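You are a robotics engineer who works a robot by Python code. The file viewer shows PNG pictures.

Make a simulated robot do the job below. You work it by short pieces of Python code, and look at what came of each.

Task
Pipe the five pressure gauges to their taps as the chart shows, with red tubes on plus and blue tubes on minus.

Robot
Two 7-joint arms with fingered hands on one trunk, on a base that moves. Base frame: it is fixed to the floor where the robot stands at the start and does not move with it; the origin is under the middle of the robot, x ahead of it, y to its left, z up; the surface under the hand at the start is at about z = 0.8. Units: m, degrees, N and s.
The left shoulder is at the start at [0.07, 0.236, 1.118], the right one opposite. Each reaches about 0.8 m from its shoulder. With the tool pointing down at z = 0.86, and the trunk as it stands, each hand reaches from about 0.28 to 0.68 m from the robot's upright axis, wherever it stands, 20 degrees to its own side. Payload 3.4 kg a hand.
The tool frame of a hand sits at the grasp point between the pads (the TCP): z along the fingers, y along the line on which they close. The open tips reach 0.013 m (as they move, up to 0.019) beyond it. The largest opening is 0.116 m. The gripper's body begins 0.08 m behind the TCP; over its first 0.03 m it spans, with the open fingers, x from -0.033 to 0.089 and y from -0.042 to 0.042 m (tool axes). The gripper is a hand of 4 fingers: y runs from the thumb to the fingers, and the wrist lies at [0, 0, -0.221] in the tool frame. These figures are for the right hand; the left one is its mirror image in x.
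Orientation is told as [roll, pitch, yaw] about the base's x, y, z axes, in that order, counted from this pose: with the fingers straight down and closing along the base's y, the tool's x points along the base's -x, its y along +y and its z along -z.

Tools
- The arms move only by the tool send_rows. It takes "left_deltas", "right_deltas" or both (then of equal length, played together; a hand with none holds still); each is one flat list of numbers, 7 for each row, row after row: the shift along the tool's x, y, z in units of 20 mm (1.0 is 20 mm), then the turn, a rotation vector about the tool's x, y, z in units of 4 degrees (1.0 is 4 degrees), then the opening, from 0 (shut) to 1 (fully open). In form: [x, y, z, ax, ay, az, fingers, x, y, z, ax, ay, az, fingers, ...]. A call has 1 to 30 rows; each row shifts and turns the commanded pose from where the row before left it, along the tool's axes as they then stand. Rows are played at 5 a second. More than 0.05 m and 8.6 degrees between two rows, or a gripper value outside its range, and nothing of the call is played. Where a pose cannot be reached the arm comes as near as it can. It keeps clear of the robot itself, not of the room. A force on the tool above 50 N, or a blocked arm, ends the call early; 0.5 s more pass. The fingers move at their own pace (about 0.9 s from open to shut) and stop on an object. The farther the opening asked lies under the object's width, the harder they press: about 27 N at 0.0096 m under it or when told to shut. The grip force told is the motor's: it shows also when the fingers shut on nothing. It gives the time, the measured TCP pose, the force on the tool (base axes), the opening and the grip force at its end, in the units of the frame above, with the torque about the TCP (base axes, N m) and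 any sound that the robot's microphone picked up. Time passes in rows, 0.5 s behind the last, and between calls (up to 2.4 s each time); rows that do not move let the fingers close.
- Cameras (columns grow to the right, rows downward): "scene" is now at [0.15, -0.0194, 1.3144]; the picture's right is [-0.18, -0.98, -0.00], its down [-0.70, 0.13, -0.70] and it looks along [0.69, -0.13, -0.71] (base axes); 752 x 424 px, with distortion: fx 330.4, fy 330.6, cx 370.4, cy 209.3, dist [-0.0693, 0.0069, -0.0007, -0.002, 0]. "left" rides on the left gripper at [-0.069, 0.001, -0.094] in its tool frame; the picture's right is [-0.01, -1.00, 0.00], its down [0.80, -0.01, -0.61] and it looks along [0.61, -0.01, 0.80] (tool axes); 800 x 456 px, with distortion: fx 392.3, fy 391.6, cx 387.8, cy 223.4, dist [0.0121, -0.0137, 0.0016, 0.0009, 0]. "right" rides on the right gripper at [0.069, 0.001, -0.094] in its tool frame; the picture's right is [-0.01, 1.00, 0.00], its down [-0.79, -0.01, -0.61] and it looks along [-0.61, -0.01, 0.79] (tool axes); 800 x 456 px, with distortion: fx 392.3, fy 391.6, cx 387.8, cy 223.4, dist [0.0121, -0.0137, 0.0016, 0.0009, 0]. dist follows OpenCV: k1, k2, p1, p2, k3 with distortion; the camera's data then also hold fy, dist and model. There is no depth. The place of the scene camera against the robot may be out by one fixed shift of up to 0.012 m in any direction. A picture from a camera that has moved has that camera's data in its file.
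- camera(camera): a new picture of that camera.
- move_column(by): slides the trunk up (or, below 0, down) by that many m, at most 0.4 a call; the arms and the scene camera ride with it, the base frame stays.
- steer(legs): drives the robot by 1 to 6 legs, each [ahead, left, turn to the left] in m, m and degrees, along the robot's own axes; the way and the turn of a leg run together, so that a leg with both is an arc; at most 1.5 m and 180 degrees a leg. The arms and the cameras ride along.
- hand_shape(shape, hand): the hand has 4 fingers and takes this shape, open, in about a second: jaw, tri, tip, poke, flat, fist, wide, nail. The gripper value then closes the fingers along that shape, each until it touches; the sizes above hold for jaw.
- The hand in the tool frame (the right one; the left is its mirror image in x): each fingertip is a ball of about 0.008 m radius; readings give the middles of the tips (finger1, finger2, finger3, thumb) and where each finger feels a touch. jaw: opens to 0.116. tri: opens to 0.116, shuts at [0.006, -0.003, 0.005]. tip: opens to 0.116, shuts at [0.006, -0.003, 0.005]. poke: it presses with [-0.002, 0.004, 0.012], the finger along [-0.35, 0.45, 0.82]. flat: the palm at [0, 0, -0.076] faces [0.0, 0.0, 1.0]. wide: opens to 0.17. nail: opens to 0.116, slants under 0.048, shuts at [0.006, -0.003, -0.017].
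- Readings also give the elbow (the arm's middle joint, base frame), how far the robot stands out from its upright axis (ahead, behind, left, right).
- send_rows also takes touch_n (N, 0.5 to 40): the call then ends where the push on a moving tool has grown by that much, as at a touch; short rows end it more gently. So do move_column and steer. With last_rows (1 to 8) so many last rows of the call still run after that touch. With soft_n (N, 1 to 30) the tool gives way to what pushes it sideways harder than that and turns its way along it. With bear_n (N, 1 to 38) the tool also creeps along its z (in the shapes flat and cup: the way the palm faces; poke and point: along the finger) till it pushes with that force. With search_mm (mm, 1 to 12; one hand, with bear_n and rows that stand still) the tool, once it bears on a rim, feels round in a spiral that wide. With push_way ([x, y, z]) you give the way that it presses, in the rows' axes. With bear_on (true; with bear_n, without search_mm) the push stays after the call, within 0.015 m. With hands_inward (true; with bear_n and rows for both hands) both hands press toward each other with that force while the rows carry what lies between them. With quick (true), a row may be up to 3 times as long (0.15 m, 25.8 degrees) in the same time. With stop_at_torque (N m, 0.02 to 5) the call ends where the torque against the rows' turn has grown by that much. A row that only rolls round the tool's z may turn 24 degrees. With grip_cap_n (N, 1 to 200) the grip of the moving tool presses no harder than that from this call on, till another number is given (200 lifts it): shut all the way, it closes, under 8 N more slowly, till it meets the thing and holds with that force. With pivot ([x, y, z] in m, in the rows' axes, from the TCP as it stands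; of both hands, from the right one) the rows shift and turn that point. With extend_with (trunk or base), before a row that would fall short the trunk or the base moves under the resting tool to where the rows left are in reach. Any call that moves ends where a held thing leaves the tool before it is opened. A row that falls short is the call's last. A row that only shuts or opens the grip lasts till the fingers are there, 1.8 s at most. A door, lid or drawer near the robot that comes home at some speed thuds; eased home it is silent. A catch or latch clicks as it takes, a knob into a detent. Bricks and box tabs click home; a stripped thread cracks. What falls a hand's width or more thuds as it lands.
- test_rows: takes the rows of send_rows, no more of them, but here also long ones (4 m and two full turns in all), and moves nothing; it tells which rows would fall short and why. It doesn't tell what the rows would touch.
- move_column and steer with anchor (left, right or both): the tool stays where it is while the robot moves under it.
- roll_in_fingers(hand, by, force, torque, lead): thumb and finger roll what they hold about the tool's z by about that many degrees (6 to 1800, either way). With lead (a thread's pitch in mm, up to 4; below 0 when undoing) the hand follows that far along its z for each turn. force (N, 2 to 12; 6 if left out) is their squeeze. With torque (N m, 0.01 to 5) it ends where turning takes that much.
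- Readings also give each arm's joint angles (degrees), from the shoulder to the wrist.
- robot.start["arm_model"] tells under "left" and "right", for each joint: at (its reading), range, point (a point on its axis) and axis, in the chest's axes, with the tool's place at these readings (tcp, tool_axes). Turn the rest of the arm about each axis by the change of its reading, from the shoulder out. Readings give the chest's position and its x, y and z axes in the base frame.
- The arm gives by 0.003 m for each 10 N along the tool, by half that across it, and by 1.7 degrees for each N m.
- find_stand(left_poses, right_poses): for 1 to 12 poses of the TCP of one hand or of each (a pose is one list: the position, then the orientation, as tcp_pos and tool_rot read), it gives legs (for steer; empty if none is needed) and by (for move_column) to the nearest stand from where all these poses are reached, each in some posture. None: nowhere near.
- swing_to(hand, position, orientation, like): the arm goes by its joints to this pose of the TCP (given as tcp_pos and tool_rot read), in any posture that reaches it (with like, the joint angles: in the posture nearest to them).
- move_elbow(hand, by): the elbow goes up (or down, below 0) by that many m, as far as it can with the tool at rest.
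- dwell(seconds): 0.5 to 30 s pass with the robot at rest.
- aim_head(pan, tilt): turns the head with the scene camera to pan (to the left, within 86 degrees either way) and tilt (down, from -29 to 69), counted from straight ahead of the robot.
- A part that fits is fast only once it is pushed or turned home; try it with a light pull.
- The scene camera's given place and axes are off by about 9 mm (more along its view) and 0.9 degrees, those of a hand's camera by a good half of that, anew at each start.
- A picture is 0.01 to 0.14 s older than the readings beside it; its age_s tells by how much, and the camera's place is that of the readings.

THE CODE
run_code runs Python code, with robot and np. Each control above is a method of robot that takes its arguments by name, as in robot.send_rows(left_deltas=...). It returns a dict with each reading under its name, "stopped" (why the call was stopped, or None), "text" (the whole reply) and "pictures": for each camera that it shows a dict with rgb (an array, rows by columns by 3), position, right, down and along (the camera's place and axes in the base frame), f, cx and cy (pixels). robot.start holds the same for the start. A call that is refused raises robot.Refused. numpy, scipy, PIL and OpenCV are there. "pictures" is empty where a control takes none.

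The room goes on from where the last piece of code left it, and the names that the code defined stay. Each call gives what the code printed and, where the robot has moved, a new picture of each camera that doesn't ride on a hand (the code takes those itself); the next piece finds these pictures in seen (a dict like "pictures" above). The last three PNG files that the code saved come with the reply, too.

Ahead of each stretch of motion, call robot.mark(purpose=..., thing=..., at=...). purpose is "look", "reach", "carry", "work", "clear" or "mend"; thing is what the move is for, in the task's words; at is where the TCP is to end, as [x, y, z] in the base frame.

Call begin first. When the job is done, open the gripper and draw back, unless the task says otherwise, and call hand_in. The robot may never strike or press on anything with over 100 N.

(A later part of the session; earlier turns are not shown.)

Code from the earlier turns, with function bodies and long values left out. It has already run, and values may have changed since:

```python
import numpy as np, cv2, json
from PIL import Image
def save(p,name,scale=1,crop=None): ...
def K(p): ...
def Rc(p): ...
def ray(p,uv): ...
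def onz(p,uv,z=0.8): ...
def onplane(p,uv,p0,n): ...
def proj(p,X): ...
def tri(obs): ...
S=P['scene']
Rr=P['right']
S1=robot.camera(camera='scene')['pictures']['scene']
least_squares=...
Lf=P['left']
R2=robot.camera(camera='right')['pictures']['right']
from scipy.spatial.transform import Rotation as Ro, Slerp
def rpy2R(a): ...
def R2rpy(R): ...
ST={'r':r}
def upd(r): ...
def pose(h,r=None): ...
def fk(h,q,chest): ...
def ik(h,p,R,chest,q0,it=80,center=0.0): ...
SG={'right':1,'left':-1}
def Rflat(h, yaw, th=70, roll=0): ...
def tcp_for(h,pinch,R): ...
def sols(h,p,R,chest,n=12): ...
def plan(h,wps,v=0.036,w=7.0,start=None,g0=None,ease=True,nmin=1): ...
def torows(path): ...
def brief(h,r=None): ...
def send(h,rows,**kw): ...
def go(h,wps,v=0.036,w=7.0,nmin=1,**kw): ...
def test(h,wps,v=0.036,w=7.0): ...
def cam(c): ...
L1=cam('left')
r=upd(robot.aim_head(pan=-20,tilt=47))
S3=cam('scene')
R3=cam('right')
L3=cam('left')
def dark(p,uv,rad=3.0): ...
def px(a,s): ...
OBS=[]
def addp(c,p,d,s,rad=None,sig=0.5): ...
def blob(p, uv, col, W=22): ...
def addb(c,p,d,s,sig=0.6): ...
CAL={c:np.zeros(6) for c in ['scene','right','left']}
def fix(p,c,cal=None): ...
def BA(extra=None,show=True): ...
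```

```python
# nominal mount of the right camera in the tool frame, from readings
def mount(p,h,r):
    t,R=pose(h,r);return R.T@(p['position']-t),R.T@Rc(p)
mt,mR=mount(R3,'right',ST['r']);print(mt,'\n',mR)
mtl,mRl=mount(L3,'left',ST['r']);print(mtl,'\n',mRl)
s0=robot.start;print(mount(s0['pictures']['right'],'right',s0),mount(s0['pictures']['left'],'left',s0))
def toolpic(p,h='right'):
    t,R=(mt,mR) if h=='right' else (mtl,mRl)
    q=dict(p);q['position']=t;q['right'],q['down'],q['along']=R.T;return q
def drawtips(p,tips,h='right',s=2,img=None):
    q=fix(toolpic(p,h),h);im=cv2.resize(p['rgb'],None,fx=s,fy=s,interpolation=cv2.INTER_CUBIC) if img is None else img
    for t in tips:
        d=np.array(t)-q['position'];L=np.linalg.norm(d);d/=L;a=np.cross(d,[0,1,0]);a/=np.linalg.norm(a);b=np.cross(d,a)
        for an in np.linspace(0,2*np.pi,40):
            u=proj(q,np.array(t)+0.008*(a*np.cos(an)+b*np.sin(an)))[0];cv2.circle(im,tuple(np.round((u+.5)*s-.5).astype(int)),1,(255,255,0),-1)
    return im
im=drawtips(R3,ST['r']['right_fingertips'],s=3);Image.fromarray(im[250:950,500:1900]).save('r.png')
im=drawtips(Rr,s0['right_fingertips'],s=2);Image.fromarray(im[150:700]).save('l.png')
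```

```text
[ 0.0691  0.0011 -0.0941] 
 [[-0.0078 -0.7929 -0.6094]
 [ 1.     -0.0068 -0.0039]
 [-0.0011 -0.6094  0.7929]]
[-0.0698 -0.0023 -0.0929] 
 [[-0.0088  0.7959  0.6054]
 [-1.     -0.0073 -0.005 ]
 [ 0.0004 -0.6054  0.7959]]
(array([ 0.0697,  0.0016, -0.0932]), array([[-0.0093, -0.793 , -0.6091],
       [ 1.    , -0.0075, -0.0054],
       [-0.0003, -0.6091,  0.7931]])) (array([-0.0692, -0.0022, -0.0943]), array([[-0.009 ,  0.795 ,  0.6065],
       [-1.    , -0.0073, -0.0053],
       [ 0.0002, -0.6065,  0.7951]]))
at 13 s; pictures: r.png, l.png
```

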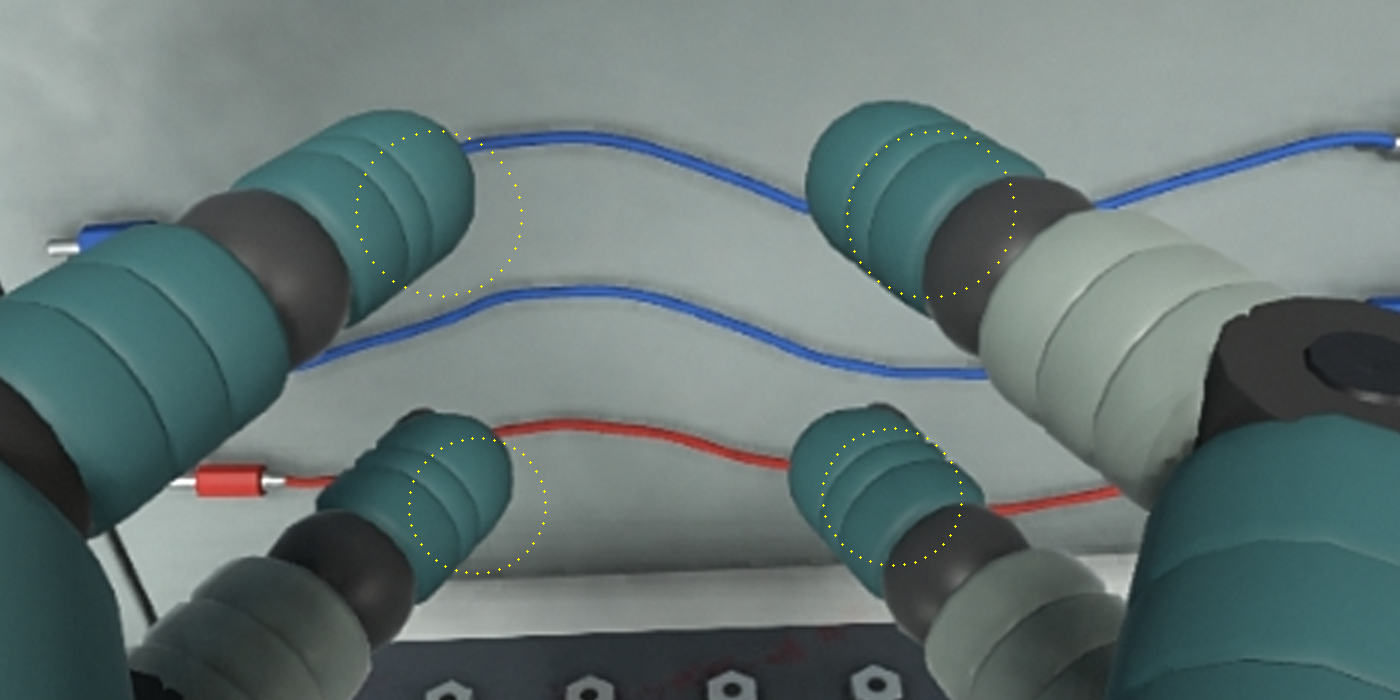

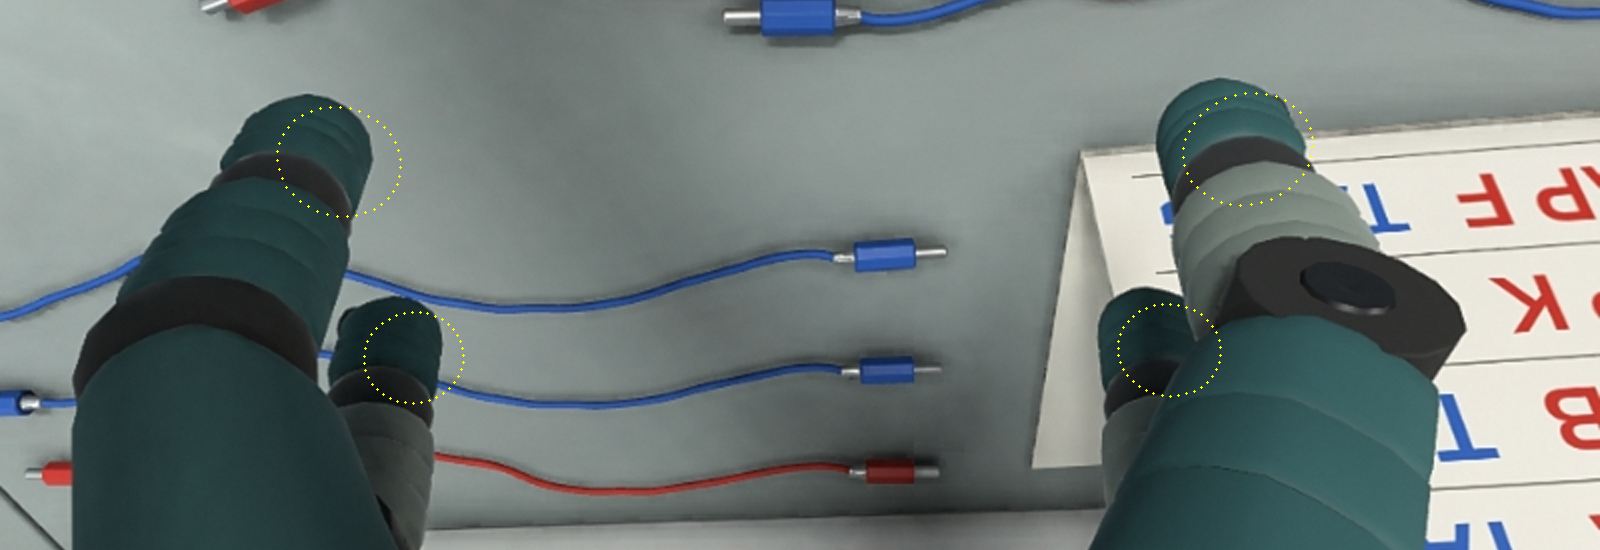

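```python
mt=np.array([0.0691,0.0012,-0.0939]);mtl=np.array([-0.0693,-0.002,-0.0939])
TIPO=[]
for t,a in [((0.019,-0.0242,0.005),(392,192)),((0.019,0.0242,0.005),(889,184)),((-0.019,-0.0242,0.005),(444,481)),((-0.019,0.0242,0.005),(858,475))]:
    TIPO.append((np.array(t),px(np.array(a)+[500,250],3)))
for t,a in [((0.019,-0.0661,0.005),(310,149)),((0.019,0.0661,0.005),(1222,134)),((-0.019,-0.0661,0.005),(391,342)),((-0.019,0.0661,0.005),(1150,333))]:
    TIPO.append((np.array(t),px(np.array(a)+[0,150],2)))
TP=toolpic(R3)
def extra(cal,X):
    q=fix(TP,'right',cal[1]);return ((proj(q,[t for t,u in TIPO])-np.array([u for t,u in TIPO]))/1.5).ravel()
X=BA(extra)
print(extra([0,CAL['right']],0).round(1)*1.5)
tips=[t for t,u in TIPO]
im=drawtips(R3,tips[:4],s=3);Image.fromarray(im[250:950,500:1900]).save('r.png')
im=drawtips(L3,[(sx*0.019,sy*0.066,0.005) for sx in(1,-1) for sy in (1,-1)],'left',s=2);Image.fromarray(im[150:700]).save('l.png')
```

```text
scene [-0.0087 -2.823  10.3678] [-1.2914 -0.654   0.1272]
right [ 2.4445  1.8183 -5.205 ] [-0.2633 -0.6049  0.1771]
left [-2.9979  0.2136  0.4993] [ 0.1287 -0.0741 -0.3399]
rms 0.30053322609502053 []
A [ 0.7275 -0.1749  0.8739]
B [ 0.7297 -0.2303  0.8744]
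C [ 0.7331 -0.2851  0.8738]
D [ 0.7353 -0.3403  0.8738]
E [ 0.7377 -0.3954  0.8736]
F [ 0.7386 -0.45    0.8743]
G [ 0.7409 -0.5049  0.8744]
H [ 0.7429 -0.5597  0.8748]
J [ 0.7447 -0.6144  0.8752]
U0 [ 0.7261 -0.1779  0.9907]
U1 [ 0.7286 -0.2272  0.9905]
U2 [ 0.7313 -0.2872  0.9902]
U3 [ 0.7336 -0.3372  0.9898]
U4 [ 0.7368 -0.3974  0.9896]
U5 [ 0.7385 -0.4471  0.99  ]
U6 [ 0.7416 -0.5078  0.9897]
U7 [ 0.7431 -0.5575  0.9895]
U8 [ 0.7434 -0.6165  0.9906]
cBL [0.4717 0.2266 0.802 ]
cBR [ 0.5039 -0.1903  0.8028]
cBack [ 0.6957 -0.1765  0.8025]
cTL [0.6247 0.2396 1.0638]
cTR [ 0.6572 -0.1802  1.0626]
pBL [ 0.7338 -0.1234  0.8017]
pTL [ 0.7356 -0.1238  1.1675]
pTLb [ 0.8521 -0.1192  1.166 ]
paL [ 0.6928 -0.2552  0.8082]
paR [ 0.6879 -0.7056  0.8089]
pbL [ 0.6176 -0.2618  0.8087]
pcL [ 0.5494 -0.2674  0.8092]
pcR [ 0.5818 -0.7212  0.8055]
pdL [0.4308 0.1501 0.8079]
pdR [ 0.4462 -0.3048  0.8096]
peL [ 0.4037 -0.0574  0.8086]
peR [ 0.4327 -0.4903  0.8083]
pfL [ 0.376  -0.2131  0.8093]
pfR [ 0.419  -0.6469  0.8103]
pgN [0.3741 0.2988 0.8098]
piL [0.9248 0.1257 0.803 ]
[ 0.3  -1.05  1.05 -0.45  0.    1.05  0.3   1.8   0.   -1.35 -0.75  0.15  0.45 -0.15 -0.75  1.05]
at 13 s; pictures: r.png, l.png
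```

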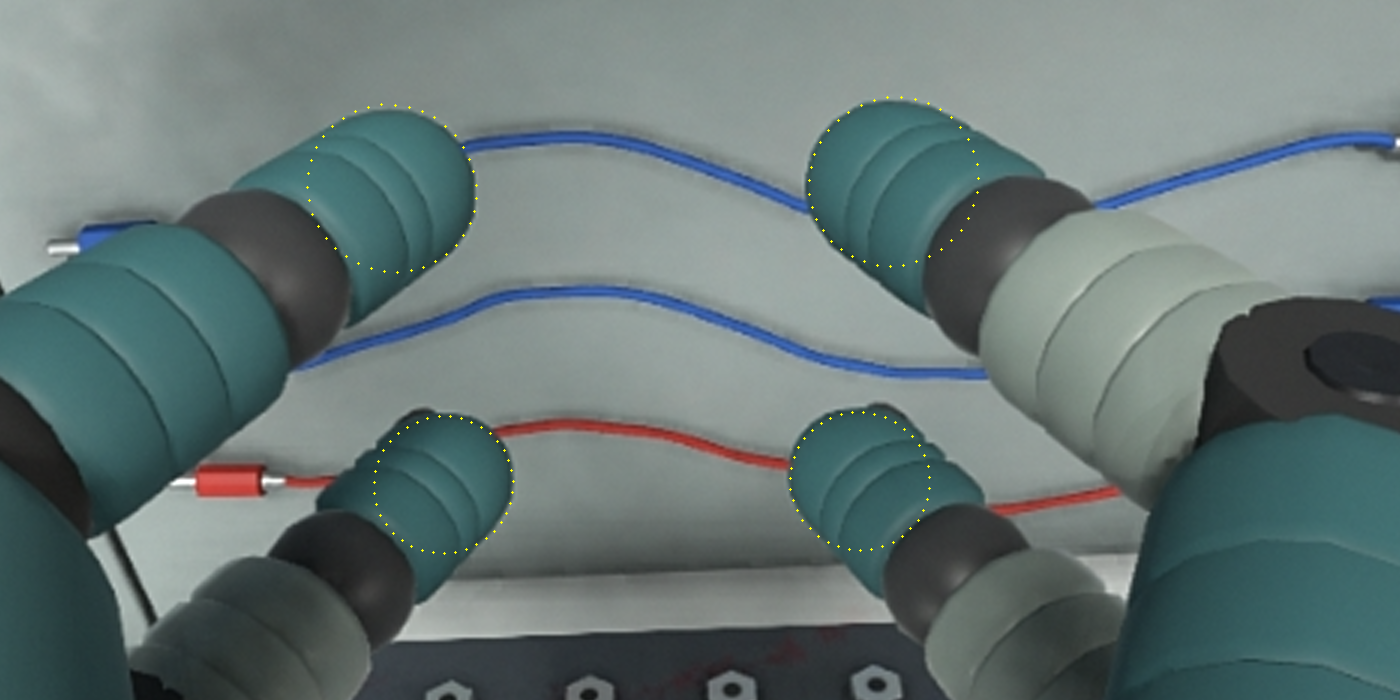

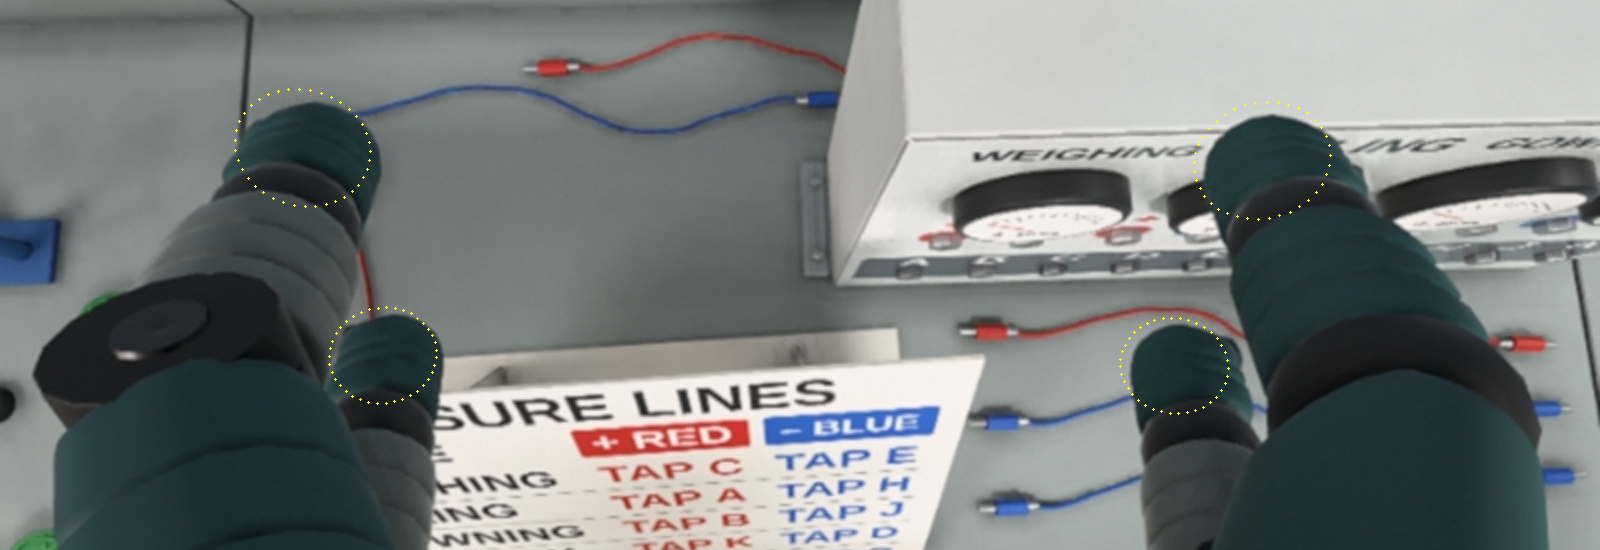

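```python
TIPL=[(np.array(t),px(np.array(a)+[0,150],2)) for t,a in [((-0.019,0.0661,0.005),(313,161)),((-0.019,-0.0661,0.005),(1272,174)),((0.019,0.0661,0.005),(388,363)),((0.019,-0.0661,0.005),(1186,373))]]
TPL=toolpic(L3,'left')
def extra(cal,X):
    q=fix(TP,'right',cal[1]);ql=fix(TPL,'left',cal[2])
    return np.r_[((proj(q,[t for t,u in TIPO])-np.array([u for t,u in TIPO]))/1.5).ravel(),((proj(ql,[t for t,u in TIPL])-np.array([u for t,u in TIPL]))/2).ravel()]
X=BA(extra,show=False)
q=fix(TP,'right');ex=np.array([1.,0,0])
for n,a,x in [('distal ball f1',(757,258),0.019),('knuckle cap f1',(936,307),0.033),('knuckle outer',(1014,325),0.031),('thumb distal',(380,262),0.019),('thumb knuckle',(215,375),0.019),('thumb knuckle outer',(132,365),0.019),('open knuckle cap',(1010,327),0.033),('f3 distal',(420,412),-0.019)]:
    print(n,onplane(q,px(a,1.5),[x,0,0],ex))
q=fix(Rr,'right')
for n,a in [('tip',(127,174)),('front',(203,172)),('back',(350,171)),('relief',(402,172)),('side1',(276,130)),('side2',(276,211)),('pin1',(165,157)),('pin2',(165,191))]:
    print(n,onz(q,px(a,4)+[330,40],0.808))
for n in ['A','E','J','U0','U4','U8','paL','pbL','pcL','pfL','peL','cBR','cTR','cBack','pBL']: print(n,X[n])
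save(R3,'r.png',6,(250,280,520,450))
```

```text
scene [-0.6151 -2.1225 10.065 ] [-1.2314 -0.6368  0.1043]
right [ 2.495   1.7317 -5.1672] [-0.3017 -0.6196  0.1525]
left [-4.6315 -1.5396  0.9094] [ 0.0385  0.0117 -0.3247]
rms 0.3099485039812345 []
distal ball f1 [ 0.019   0.0323 -0.0111]
knuckle cap f1 [ 0.033   0.0416 -0.0458]
knuckle outer [ 0.031   0.0504 -0.0465]
thumb distal [ 0.019  -0.0326 -0.011 ]
thumb knuckle [ 0.019  -0.0468 -0.0401]
thumb knuckle outer [ 0.019  -0.0595 -0.0379]
open knuckle cap [ 0.033   0.0475 -0.0495]
f3 distal [-0.019  -0.033  -0.0096]
tip [ 0.4467 -0.3301  0.808 ]
front [ 0.4466 -0.3167  0.808 ]
back [ 0.4469 -0.2908  0.808 ]
relief [ 0.4472 -0.2816  0.808 ]
side1 [ 0.4396 -0.3038  0.808 ]
side2 [ 0.4537 -0.3038  0.808 ]
pin1 [ 0.4439 -0.3233  0.808 ]
pin2 [ 0.4498 -0.3235  0.808 ]
A [ 0.728  -0.1745  0.8736]
E [ 0.7383 -0.3953  0.8734]
J [ 0.7454 -0.6146  0.8751]
U0 [ 0.7267 -0.1775  0.9904]
U4 [ 0.7373 -0.3972  0.9896]
U8 [ 0.7441 -0.6167  0.9906]
paL [ 0.6936 -0.255   0.8077]
pbL [ 0.6182 -0.2616  0.8082]
pcL [ 0.5498 -0.2673  0.8086]
pfL [ 0.3763 -0.2128  0.8083]
peL [ 0.404  -0.0569  0.8076]
cBR [ 0.5044 -0.1901  0.8021]
cTR [ 0.6583 -0.1797  1.062 ]
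cBack [ 0.6965 -0.1761  0.8019]
pBL [ 0.7346 -0.1229  0.8011]
at 13 s; pictures: r.png
```

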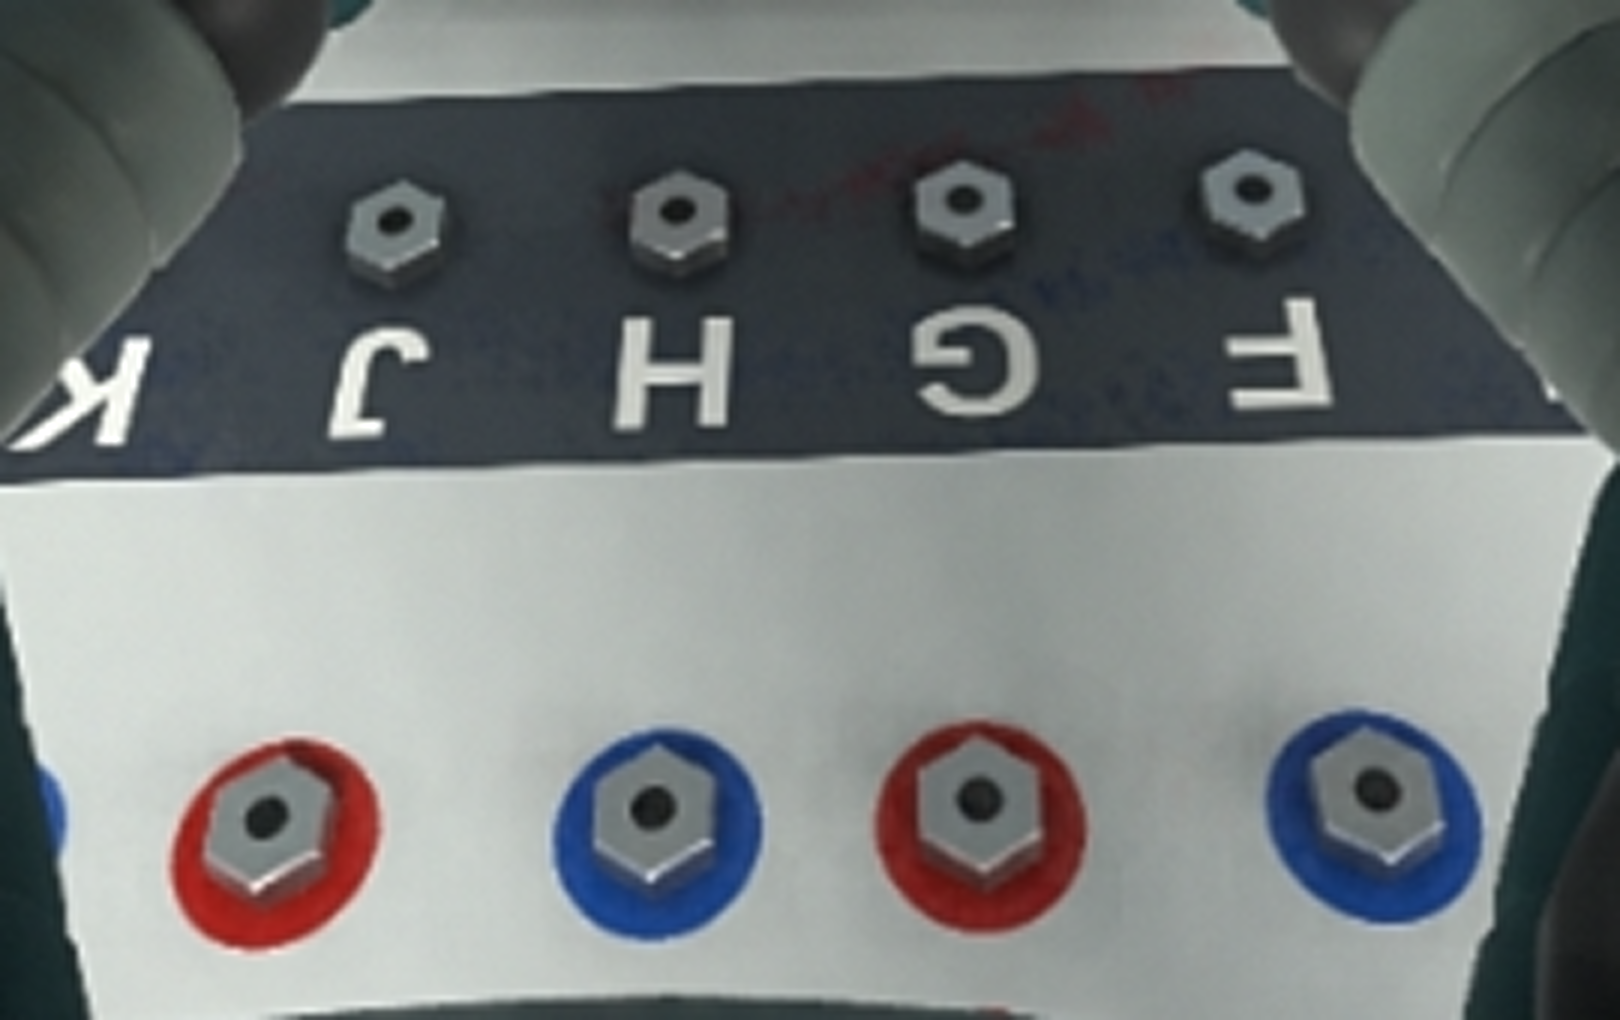

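```python
ch=np.array(ST['r']['chest position'])
def flatpose(h,pinch,yaw,th=70,roll=0):
    R=Rflat(h,yaw,th,roll);return tcp_for(h,pinch,R),R
cases=[('cL',(0.55,-0.27,0.81),92,0),('fL',(0.376,-0.213,0.81),112,0),('eL',(0.404,-0.057,0.81),98,0),('aL',(0.694,-0.258,0.81),75,0),('cR',(0.58,-0.72,0.81),-88,0),('fR',(0.419,-0.647,0.81),-75,0),('eR',(0.433,-0.49,0.81),-62,0),('dR',(0.446,-0.3,0.81),-90,0),('x',(0.45,-0.3,0.81),140,0),('x',(0.45,-0.55,0.81),-125,0),
('A',(0.711,-0.175,0.874),2.3,80),('U0',(0.711,-0.178,0.99),2.3,90),('C',(0.715,-0.285,0.874),2.3,0),('H',(0.726,-0.56,0.874),2.3,0),('K',(0.73,-0.67,0.874),2.3,0),('U4',(0.72,-0.4,0.99),2.3,0),('U9',(0.73,-0.667,0.99),2.3,0)]
for n,p,yaw,roll in cases:
    t,R=flatpose('right',p,yaw,70,roll);so=sols('right',t,R,ch,10)
    print(n,yaw)
    for sg in (1,-1):
        o=[o for o in so if o[1][5]*sg>0]
        if o: print('    ',round(o[0][0]),o[0][1],o[0][2])
```

```text
cL 92
     20 [  62.   30. -100.   52.  -10.   60.  152.] [ 0.32 -0.56  1.08]
     41 [ 36.  21. -39.  52. 111. -74. -10.] [ 0.27 -0.53  1.  ]
fL 112
     24 [  66.   38. -112.   86.  -16.   49.  148.] [ 0.31 -0.59  1.09]
     38 [ 17.  27. -40.  86. 102. -77.  -2.] [ 0.19 -0.55  0.96]
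eL 98
     26 [  71.   13. -121.   79.   22.   25.  132.] [ 0.35 -0.49  1.1 ]
     38 [ 29.  15. -63.  79. 102. -44.  10.] [ 0.25 -0.49  0.97]
aL 75
cR -88
     25 [  69.   25. -122.   41. -137.   86.   42.] [ 0.34 -0.54  1.09]
     26 [  62.   28. -102.   41.   26.  -89. -143.] [ 0.32 -0.55  1.08]
fR -75
     23 [-14.  -0.   0. 105. 111.  76.  -7.] [ 0.06 -0.45  0.93]
     1 [-14.  -6.   4. 105. -74. -71. 171.] [ 0.06 -0.42  0.93]
eR -62
     20 [-15.  -3. -23. 104. 102.  84.  -3.] [ 0.06 -0.42  0.93]
     0 [  78.   19. -137.  104.   43. -115. -103.] [ 0.36 -0.52  1.13]
dR -90
x 140
x -125
     3 [ 38. -20.  33.  44.  83. 110.  26.] [ 0.28 -0.37  1.01]
A 2.3
     4 [  23.  -19.   -4.   54.  -65.   10. -141.] [ 0.23 -0.36  0.97]
     31 [ 41.   8. -67.  54. -78. -25. -65.] [ 0.29 -0.46  1.  ]
U0 2.3
     30 [ 41.  14. -57.  77. 134.  25.  87.] [ 0.29 -0.49  1.  ]
     43 [ 61.  20. -87.  77. -42. -38. -68.] [ 0.33 -0.52  1.07]
C 2.3
     21 [  81.   16. -122.   75.    1.  -54. -151.] [ 0.36 -0.5   1.14]
H 2.3
     16 [  20.   20.   -2.   75. -148.   26. -103.] [ 0.22 -0.54  0.97]
     43 [ 20.  20.  -2.  75.  32. -26.  78.] [ 0.22 -0.54  0.97]
K 2.3
     55 [ 54.  55. -76.  57.  73.   5.  99.] [ 0.25 -0.66  1.1 ]
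     55 [ 38.  49. -44.  57.  99.  -7.  53.] [ 0.23 -0.64  1.06]
U4 2.3
     33 [ 26.  10. -15.  95.  -2. -50. 108.] [ 0.24 -0.49  0.97]
U9 2.3
     65 [ 52.  64. -57.  75.  59. -15. 107.] [ 0.22 -0.68  1.12]
at 13 s; pictures: none, as the robot has not moved
```

```python
q=fix(Rr,'right')
a=onz(q,px((709,301),1.5),0.808);b=onz(q,px((627,305),1.5),0.808);print(a,b,np.degrees(np.arctan2(*(a-b)[[1,0]])))
ZT=0.8015
def hd(yaw): y=np.radians(yaw);return np.array([np.cos(y),np.sin(y),0])
UP=np.array([0,0,1.])
pc=np.array([0.5498,-0.2673,0.81]);yaw=92
t,R=flatpose('right',pc-0.05*hd(yaw)+0.10*UP,yaw)
q0=np.array(ST['r']['right_joint angles'])
for seed in ([36,21,-39,52,111,-74,-10],[40,40,-60,60,130,-70,-10]):
    q1,e,pts=ik('right',t,R,ch,seed);print(q1.round(0),e,pts[3])
    for s in np.linspace(0,1,11):
        x,Rx,pts,_=fk('right',q0+(q1-q0)*s,ch);p0=pose('right')[0];d=(t-p0)/np.linalg.norm(t-p0)
        print('  ',x.round(2),pts[5].round(2),pts[3].round(2),round(np.linalg.norm(np.cross(x-p0,d)),2))
```

```text
[ 0.5483 -0.2404  0.808 ] [ 0.5504 -0.2873  0.808 ] 92.59225662756471
[ 37.  34. -35.  71. 114. -77.   5.] 5.8423853634989273e-05 [ 0.2608 -0.586   1.0232]
   [ 0.45 -0.52  1.07] [ 0.45 -0.52  1.29] [ 0.23 -0.69  1.16] 0.0
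   [ 0.46 -0.41  1.09] [ 0.47 -0.53  1.28] [ 0.24 -0.68  1.15] 0.08
   [ 0.47 -0.33  1.15] [ 0.49 -0.53  1.26] [ 0.25 -0.67  1.14] 0.18
   [ 0.52 -0.31  1.24] [ 0.51 -0.53  1.23] [ 0.26 -0.66  1.13] 0.26
   [ 0.59 -0.34  1.29] [ 0.52 -0.53  1.21] [ 0.26 -0.65  1.11] 0.31
   [ 0.68 -0.4   1.28] [ 0.54 -0.53  1.18] [ 0.27 -0.64  1.1 ] 0.33
   [ 0.74 -0.44  1.21] [ 0.55 -0.53  1.15] [ 0.27 -0.63  1.08] 0.31
   [ 0.76 -0.45  1.09] [ 0.56 -0.53  1.12] [ 0.27 -0.62  1.07] 0.27
   [ 0.72 -0.42  0.98] [ 0.56 -0.53  1.08] [ 0.27 -0.61  1.05] 0.2
   [ 0.64 -0.36  0.92] [ 0.56 -0.53  1.04] [ 0.26 -0.6   1.04] 0.1
   [ 0.55 -0.32  0.93] [ 0.56 -0.52  1.01] [ 0.26 -0.59  1.02] 0.0
[ 47.  42. -56.  71. 132. -69.  -1.] 9.736891676000016e-06 [ 0.2725 -0.6124  1.0612]
   [ 0.45 -0.52  1.07] [ 0.45 -0.52  1.29] [ 0.23 -0.69  1.16] 0.0
   [ 0.45 -0.42  1.08] [ 0.47 -0.53  1.27] [ 0.24 -0.68  1.16] 0.08
   [ 0.46 -0.34  1.14] [ 0.49 -0.53  1.25] [ 0.25 -0.68  1.15] 0.17
   [ 0.5  -0.31  1.22] [ 0.51 -0.53  1.22] [ 0.25 -0.67  1.14] 0.25
   [ 0.58 -0.33  1.27] [ 0.52 -0.53  1.2 ] [ 0.26 -0.66  1.13] 0.29
   [ 0.67 -0.38  1.26] [ 0.54 -0.53  1.17] [ 0.26 -0.65  1.12] 0.31
   [ 0.73 -0.42  1.18] [ 0.55 -0.53  1.14] [ 0.27 -0.65  1.1 ] 0.29
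   [ 0.75 -0.44  1.07] [ 0.55 -0.53  1.1 ] [ 0.27 -0.64  1.09] 0.25
   [ 0.71 -0.41  0.97] [ 0.56 -0.53  1.07] [ 0.27 -0.63  1.08] 0.18
   [ 0.63 -0.36  0.91] [ 0.56 -0.53  1.04] [ 0.27 -0.62  1.07] 0.09
   [ 0.55 -0.32  0.93] [ 0.56 -0.52  1.01] [ 0.27 -0.61  1.06] 0.0
at 13 s; pictures: none, as the robot has not moved
```

```python
TAPS='ABCDEFGHJK'
def fitpanel(X):
    off={n:(0.055*i,0) for i,n in enumerate(TAPS)}
    for i in range(10): off['U%d'%i]=(0.0275+0.11*(i//2)+(0.025 if i%2 else -0.025),1)
    ns=[n for n in off if n in X]
    def model(x,n):
        u=hd(x[3]-90);return x[:3]+u*off[n][0]*x[5]+UP*off[n][1]*x[4]
    s=least_squares(lambda x:np.concatenate([model(x,n)-X[n] for n in ns]),[.728,-.175,.874,2.3,.116,1.0],loss='soft_l1',f_scale=0.0007)
    print(s.x,np.abs(s.fun).max())
    return {n:model(s.x,n) for n in off},s.x[3]
PORT,PYAW=fitpanel(X)
def hand_spheres(h,g):
    yt=0.008+0.058*g;S=[]
    for sx in (1,-1):
        for sy in (1,-1):
            S+=[(sx*.019,sy*yt,.005,.008),(sx*.019,sy*(.75*yt+.0145),-.011,.009),(sx*.019,sy*(.45*yt+.027),-.028,.0105),(sx*.019,sy*(.043+.15*(yt-.024)),-.044,.015),(sx*.019,sy*.037,-.063,.013),(sx*.019,sy*.03,-.085,.014),(sx*.019,sy*.028,-.11,.014)]
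    S+=[(0,0,-.14,.036),(0,0,-.18,.038),(0,0,-.221,.05),(SG[h]*.069,0,-.094,.022),(SG[h]*.075,0,-.11,.02)]
    return np.array(S)
def boxd(P,o,Rb,lo,hi):
    c=(P-o)@Rb;d=np.maximum(lo-c,c-hi);return np.linalg.norm(np.maximum(d,0),axis=1)+np.minimum(d.max(1),0)
def obstacles():
    n=hd(PYAW);u=hd(PYAW+90);Rb=np.stack([n,u,UP],1);o=PORT['A']*[1,1,0]
    ob={'panel':(o,Rb,np.array([.008,-.548,.8]),np.array([.125,.053,1.168])),
        'gauges':(o,Rb,np.array([-.012,-.513,1.04]),np.array([.008,.018,1.13])),
        'table':(o,Rb,np.array([-.40,-2,.76]),np.array([.27,2,ZT])),
        'wall':(o,Rb,np.array([.255,-2,.7]),np.array([.6,2,2.5]))}
    a=X['cBR'];e=X['cBL']-a;e/=np.linalg.norm(e);s=X['cTR']-a;s-=e*(s@e);Ls=np.linalg.norm(s);s/=Ls
    ob['chart']=(a,np.stack([e,s,np.cross(e,s)],1),np.array([0,0,-.003]),np.array([.42,Ls,.003]))
    ob['chartbase']=(a,np.stack([e,np.cross(e,UP),UP],1),np.array([0,0,-.002]),np.array([.42,.195,.004]))
    for k in PLUGGED: ob['plug'+k]=(PORT[k],Rb,np.array([-.035,-.007,-.007]),np.array([0,.007,.007]))
    return ob
PLUGGED=[]
def check(h,path,q=None,chest=None,verbose=True):
    q=np.array(ST['r'][h+'_joint angles']) if q is None else q;chest=np.array(ST['r']['chest position']) if chest is None else chest
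    ob=obstacles();best={};emax=0
    for i,(p,R,g) in enumerate(path):
        S=hand_spheres(h,g);P=p+S[:,:3]@R.T;rad=S[:,3]
        q,e,pts=ik(h,p,R,chest,q,it=30);emax=max(emax,e)
        w=p-0.221*R[:,2];arm=np.array([w+(pts[3]-w)*s for s in np.linspace(.1,1,8)]+[pts[3]+(pts[1]-pts[3])*s for s in (.3,.6)])
        for k,(o,Rb,lo,hi) in ob.items():
            for nm,PP,rr in (('',P,rad),('~arm',arm,np.full(len(arm),.055))):
                d=boxd(PP,o,Rb,lo,hi)-rr;j=d.argmin()
                if d[j]<best.get(k+nm,(9,))[0]: best[k+nm]=(round(float(d[j]),3),i,int(j))
    if verbose: print('clear',{k:v for k,v in best.items() if v[0]<0.04},'ikerr',round(emax,4),'q',q.round(0))
    return q
for p_,t_,r_ in [(R2,(19,468),(82,469)),(R3,(337,365),(393,366))]:
    q=fix(p_,'right');a=onz(q,px(t_,1.5),0.808);b=onz(q,px(r_,1.5),0.808);print(a,b,np.degrees(np.arctan2(*(a-b)[[1,0]])))
q=fix(L3,'left');a=onz(q,px((1165,370),1.5),0.808);b=onz(q,px((1120,369),1.5),0.808);print(a,b,np.degrees(np.arctan2(*(a-b)[[1,0]])))
print(X['paR'])
d=np.array([0.09,0,-0.04]);p0,Rs=pose('right')
pa=np.array([0.6885,-0.7055,0.81]);yaw=-84
pre=flatpose('right',pa-0.035*hd(yaw)+0.05*UP+[-0.015,0,0],yaw)
path=plan('right',[(pre[0],pre[1],0.28),flatpose('right',pa,yaw)+(0.26,)],start=(p0+d,Rs))
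check('right',path,chest=ch+d);print(len(path))
```

```text
[ 0.7279 -0.1747  0.874   2.3513  0.116   1.001 ] 0.0019432871858775513
[ 0.6886 -0.7308  0.808 ] [ 0.6901 -0.6836  0.808 ] -91.9033194619729
[ 0.6891 -0.7276  0.808 ] [ 0.6909 -0.6825  0.808 ] -92.31111682919312
[ 0.6888 -0.729   0.808 ] [ 0.6894 -0.6773  0.808 ] -90.61945377909781
[ 0.6885 -0.7058  0.8088]
clear {'panel': (0.013, 19, 10), 'gauges': (0.017, 12, 30), 'gauges~arm': (0.037, 13, 0), 'table': (0.001, 19, 14)} ikerr 0.0022 q [  81.   27. -134.   53. -130.   86.   43.]
20
at 13 s; pictures: none, as the robot has not moved
```

```python
robot.mark(purpose="reach",thing="red tube for tap K, right plug",at=[0.68,-0.68,0.875])
upd(robot.steer(legs=[[0.09,0,0]]))
upd(robot.move_column(by=-0.04));print(ST['r']['robot x, y, heading'],ST['r']['chest position'])
yaw=-87
pre=flatpose('right',pa-0.03*hd(yaw)+0.05*UP+[-0.012,0,0],yaw)
p0,Rs=pose('right')
mid=(np.array([0.60,-0.62,0.94]),Slerp([0,1],Ro.from_matrix([Rs,pre[1]]))(0.65).as_matrix(),0.28)
wp=[mid,pre+(0.28,)]
check('right',plan('right',wp));t=test('right',wp)
```

```text
[0.1233, -0.2141, -0.4] [0.1204, -0.2133, 1.1573]
clear {'panel': (0.024, 17, 10), 'gauges': (0.025, 13, 30)} ikerr 0.0023 q [  87.   31. -128.   65. -131.   98.   43.]
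17 every row is in reach
right fingertips at the last pose, as now bent (base frame): [[0.653, -0.689, 0.895], [0.652, -0.676, 0.859], [0.7, -0.674, 0.859], [0.701, -0.687, 0.895]]
at 16 s; pictures: scene
```

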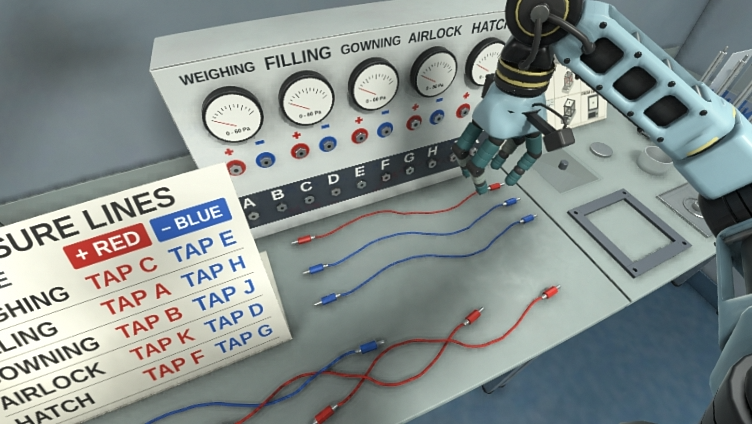

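```python
def overlay(p,c,pts=None,s=2,ports=True):
    q=fix(p,c);im=cv2.resize(p['rgb'],None,fx=s,fy=s,interpolation=cv2.INTER_CUBIC)
    L=(list(PORT.values()) if ports else [])+list(pts if pts is not None else [])
    for x in L:
        if (np.array(x)-q['position'])@q['along']<0.03: continue
        cc=(np.array(x)-q['position'])@Rc(q)
        if abs(cc[0]/cc[2])>1.4 or abs(cc[1]/cc[2])>1: continue
        u=proj(q,x)[0];cv2.circle(im,tuple(np.round((u+.5)*s-.5).astype(int)),2,(255,255,0),-1)
    return im
go('right',wp)
R4=cam('right');S4=cam('scene')
Image.fromarray(overlay(R4,'right',[X['paR'],X['pcR']])).save('r.png');Image.fromarray(overlay(S4,'scene',[X['paR']])).save('s.png')
print(ST['r']['right_elbow'],pre[0],R2rpy(pre[1]))
```

```text
right t 20.8 p [0.6784, -0.6742, 0.8793] rot [-0.8, 70.0, 92.2] F [0.0, -0.8, 0.0] w 0.0305 gf 0.0 q [89.5, 29.0, -131.8, 65.5, -128.0, 96.9, 45.0] stop None []
[0.4352, -0.5653, 1.1335] [ 0.675  -0.6773  0.8796] [ 0. 70. 93.]
at 21 s; pictures: scene, r.png, s.png
```

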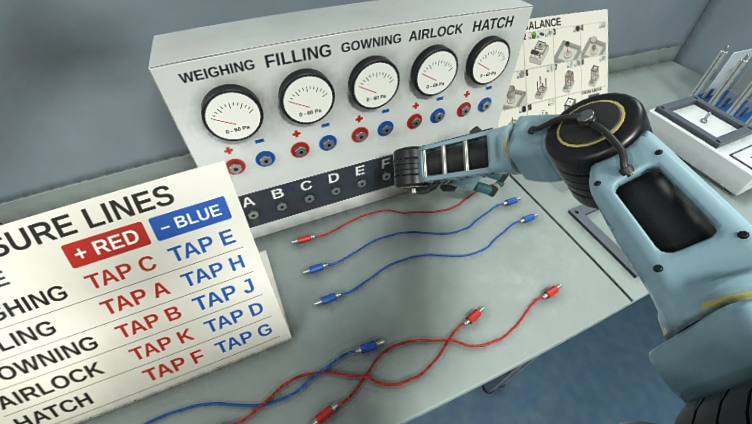

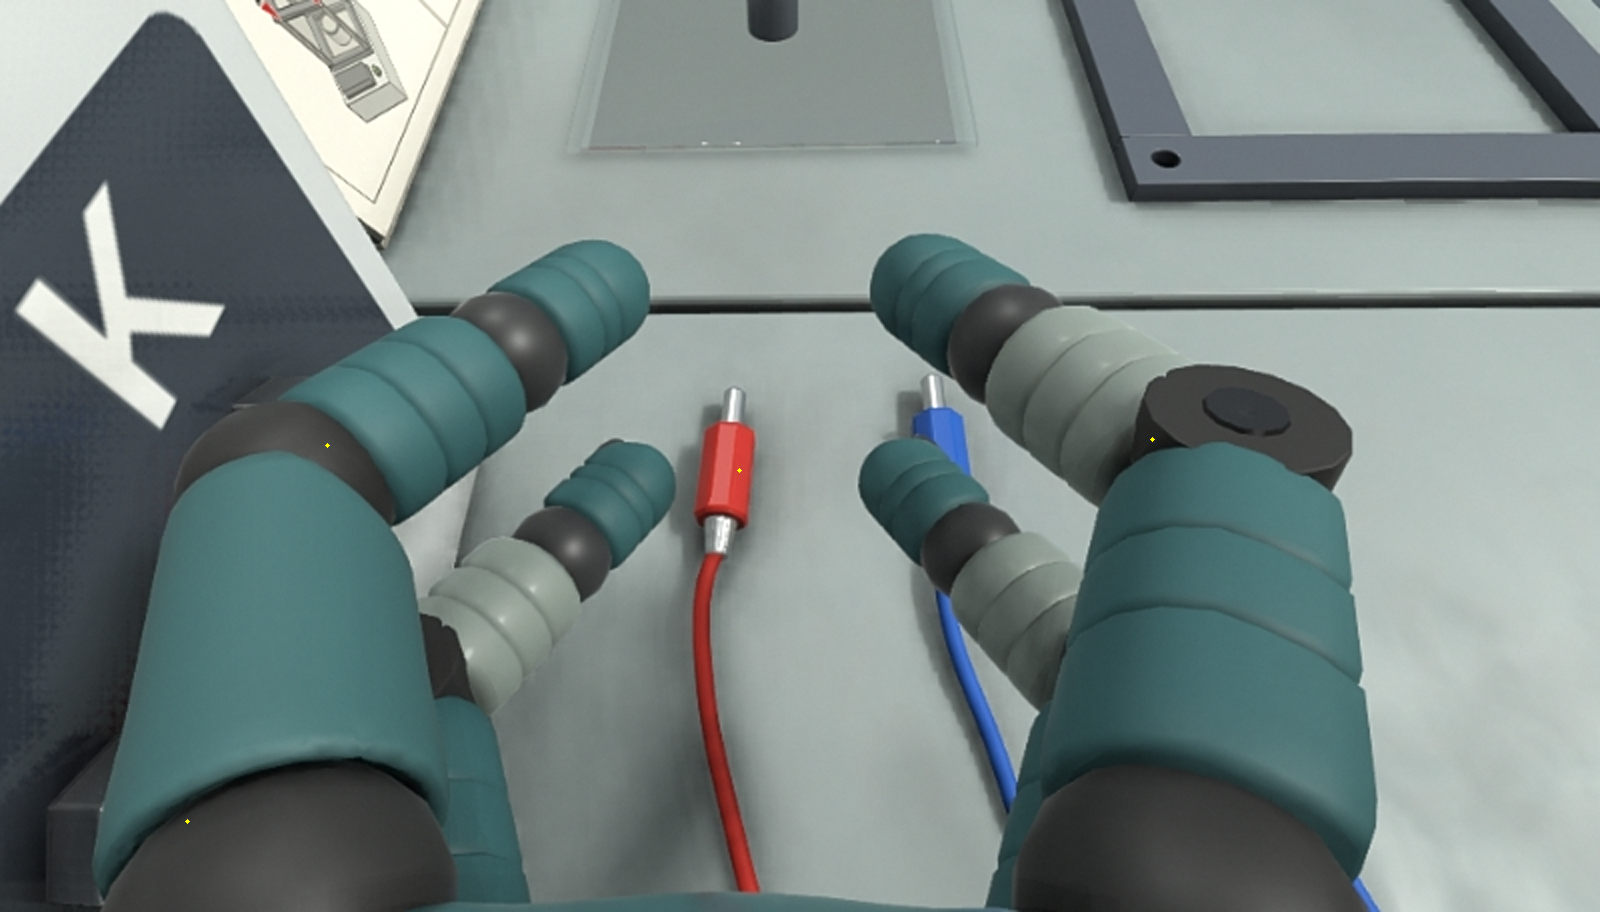

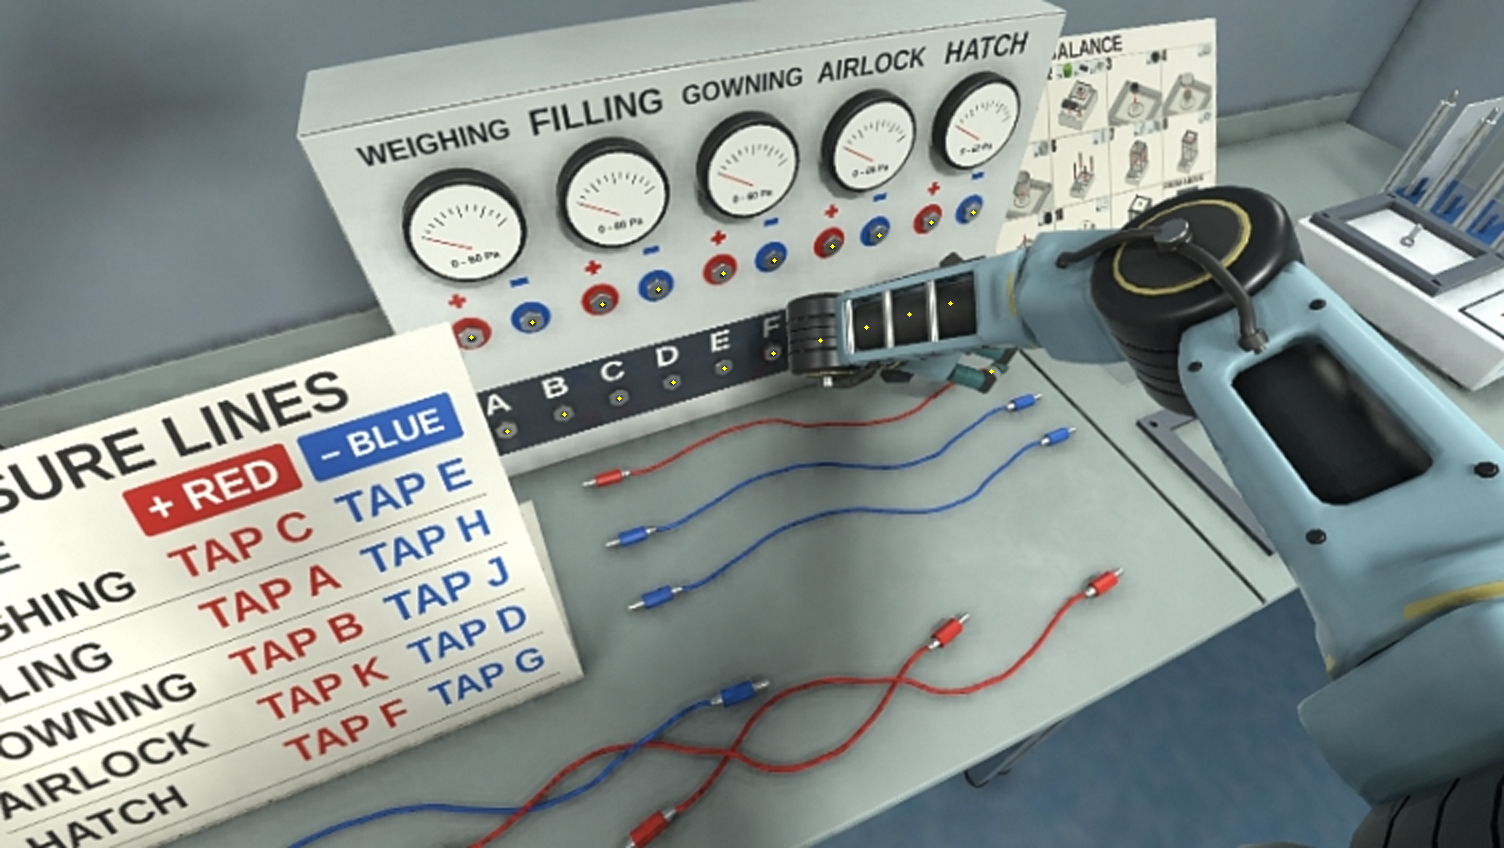

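```python
BL,BR_,PL,PR_=0.013,0.0072,0.013,0.003   # body half length, body radius, pin length, pin radius
def cylpts(c,a,s0,s1,r,n=8):
    u=np.cross(a,UP)
    if np.linalg.norm(u)<0.2: u=np.cross(a,[1,0,0])
    u/=np.linalg.norm(u);v=np.cross(u,a);an=(np.arange(n)+.5)*2*np.pi/n
    ring=np.outer(np.cos(an),u)*r+np.outer(np.sin(an),v)*r
    return np.vstack([c+a*s0+ring,c+a*s1+ring])
from scipy.spatial import ConvexHull
def sdist(uv,G):
    eq=ConvexHull(uv).equations;return (G@eq[:,:2].T+eq[:,2]).max(1)
def colmask(rgb,col):
    f=rgb.astype(float)+8;r_,g_,b_=f[...,0],f[...,1],f[...,2]
    s=(r_-np.maximum(g_,b_))/r_ if col=='r' else (b_-g_)/b_
    return np.clip((s-0.12)/0.3,0,1) if col=='r' else np.clip((s-0.1)/0.25,0,1)
def fingermask(rgb):
    f=rgb.astype(float)+8;r_,g_,b_=f[...,0],f[...,1],f[...,2]
    return (((g_-r_)/g_>0.2)&((b_-g_)/b_<0.12))
def fitbody(q,col,model,x0,sig,W=None,occl=True):
    c,a=model(x0);u0=proj(q,c)[0];dist=np.linalg.norm(c-q['position']);W=W or int(q['f']*0.032/dist)
    H_,W_=q['rgb'].shape[:2]
    xs=np.arange(max(0,int(u0[0])-W),min(W_,int(u0[0])+W));ys=np.arange(max(0,int(u0[1])-W),min(H_,int(u0[1])+W))
    M=colmask(q['rgb'],col)[np.ix_(ys,xs)];G=np.stack(np.meshgrid(xs,ys),-1).reshape(-1,2).astype(float)
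    wt=np.ones(M.shape)
    if occl: wt[cv2.dilate(fingermask(q['rgb']).astype(np.uint8),np.ones((3,3),np.uint8))[np.ix_(ys,xs)]>0]=0
    M=M.ravel();wt=wt.ravel();x=np.array(x0,float);sig=np.array(sig,float)
    for soft in (W/14,W/35,0.6):
        def f(z):
            c,a=model(x0+z*sig);sd=sdist(proj(q,cylpts(c,a,-BL,BL,0.0075)),G)
            return np.r_[(1/(1+np.exp(np.clip(sd/max(soft,0.5),-30,30)))-M)*wt,z*1.0]
        z=least_squares(f,(x-x0)/sig,diff_step=None,x_scale=1.0,max_nfev=30).x;x=x0+z*sig
    c,a=model(x);ins=(sdist(proj(q,cylpts(c,a,-BL,BL,0.0075)),G)<0)&(wt>0)
    return x,round(float(M[ins].mean()),2)
def drawplug(q,c,a,s=5,W=None,extra=None):
    u0=proj(q,c+a*0.005)[0];dist=np.linalg.norm(c-q['position']);W=W or int(q['f']*0.045/dist);s=max(2,int(350/W))
    x0,y0=int(u0[0])-W,int(u0[1])-W
    im=cv2.copyMakeBorder(q['rgb'],400,400,400,400,cv2.BORDER_CONSTANT)[y0+400:y0+400+2*W,x0+400:x0+400+2*W]
    im=cv2.resize(im,None,fx=s,fy=s,interpolation=cv2.INTER_CUBIC)
    T=lambda u:np.round((u-[x0,y0]+.5)*s-.5).astype(np.int32)
    for pts in (cylpts(c,a,-BL,BL,0.0075),cylpts(c,a,BL,BL+PL,PR_,16),cylpts(c,a,-BL-0.009,-BL,0.0028,16)):
        uv=proj(q,pts);cv2.polylines(im,[T(uv[ConvexHull(uv).vertices])],True,(255,255,0),1)
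    for e in (extra or []): cv2.circle(im,tuple(T(proj(q,e)[0])),3,(0,255,0),-1)
    return cv2.resize(im,(700,700))
ZP=ZT+0.007
def findplug(p,cname,col,c0,yaw0,z=None,name='p.png'):
    q=fix(p,cname);z=z or ZP
    model=lambda x:(np.array([x[0],x[1],z]),hd(x[2]))
    x,sc=fitbody(q,col,model,np.array([c0[0],c0[1],yaw0],float),[0.02,0.02,40])
    c,a=model(x);im=drawplug(q,c,a)
    if name: Image.fromarray(im).save(name)
    print('plug',c,round(x[2],1),'fill',sc);return c,x[2]
c,yw=findplug(R4,'right','r',X['paR'],-92)
print(tri([(fix(R4,'right'),px((726,472),2)),(fix(R3,'right'),px((366,365),1.5)),(fix(R2,'right'),px((50,468),1.5))]))
r=upd(robot.camera(camera='right')) if False else None
print(robot.camera(camera='right').keys())
```

```text
plug [ 0.6918 -0.7055  0.8085] -89.6 fill 0.8
(array([ 0.6907, -0.7064,  0.807 ]), [0.0013, 0.0015, 0.0021])
dict_keys(['stopped', 'text', 'taken', 'pictures'])
at 21 s; pictures: p.png
```

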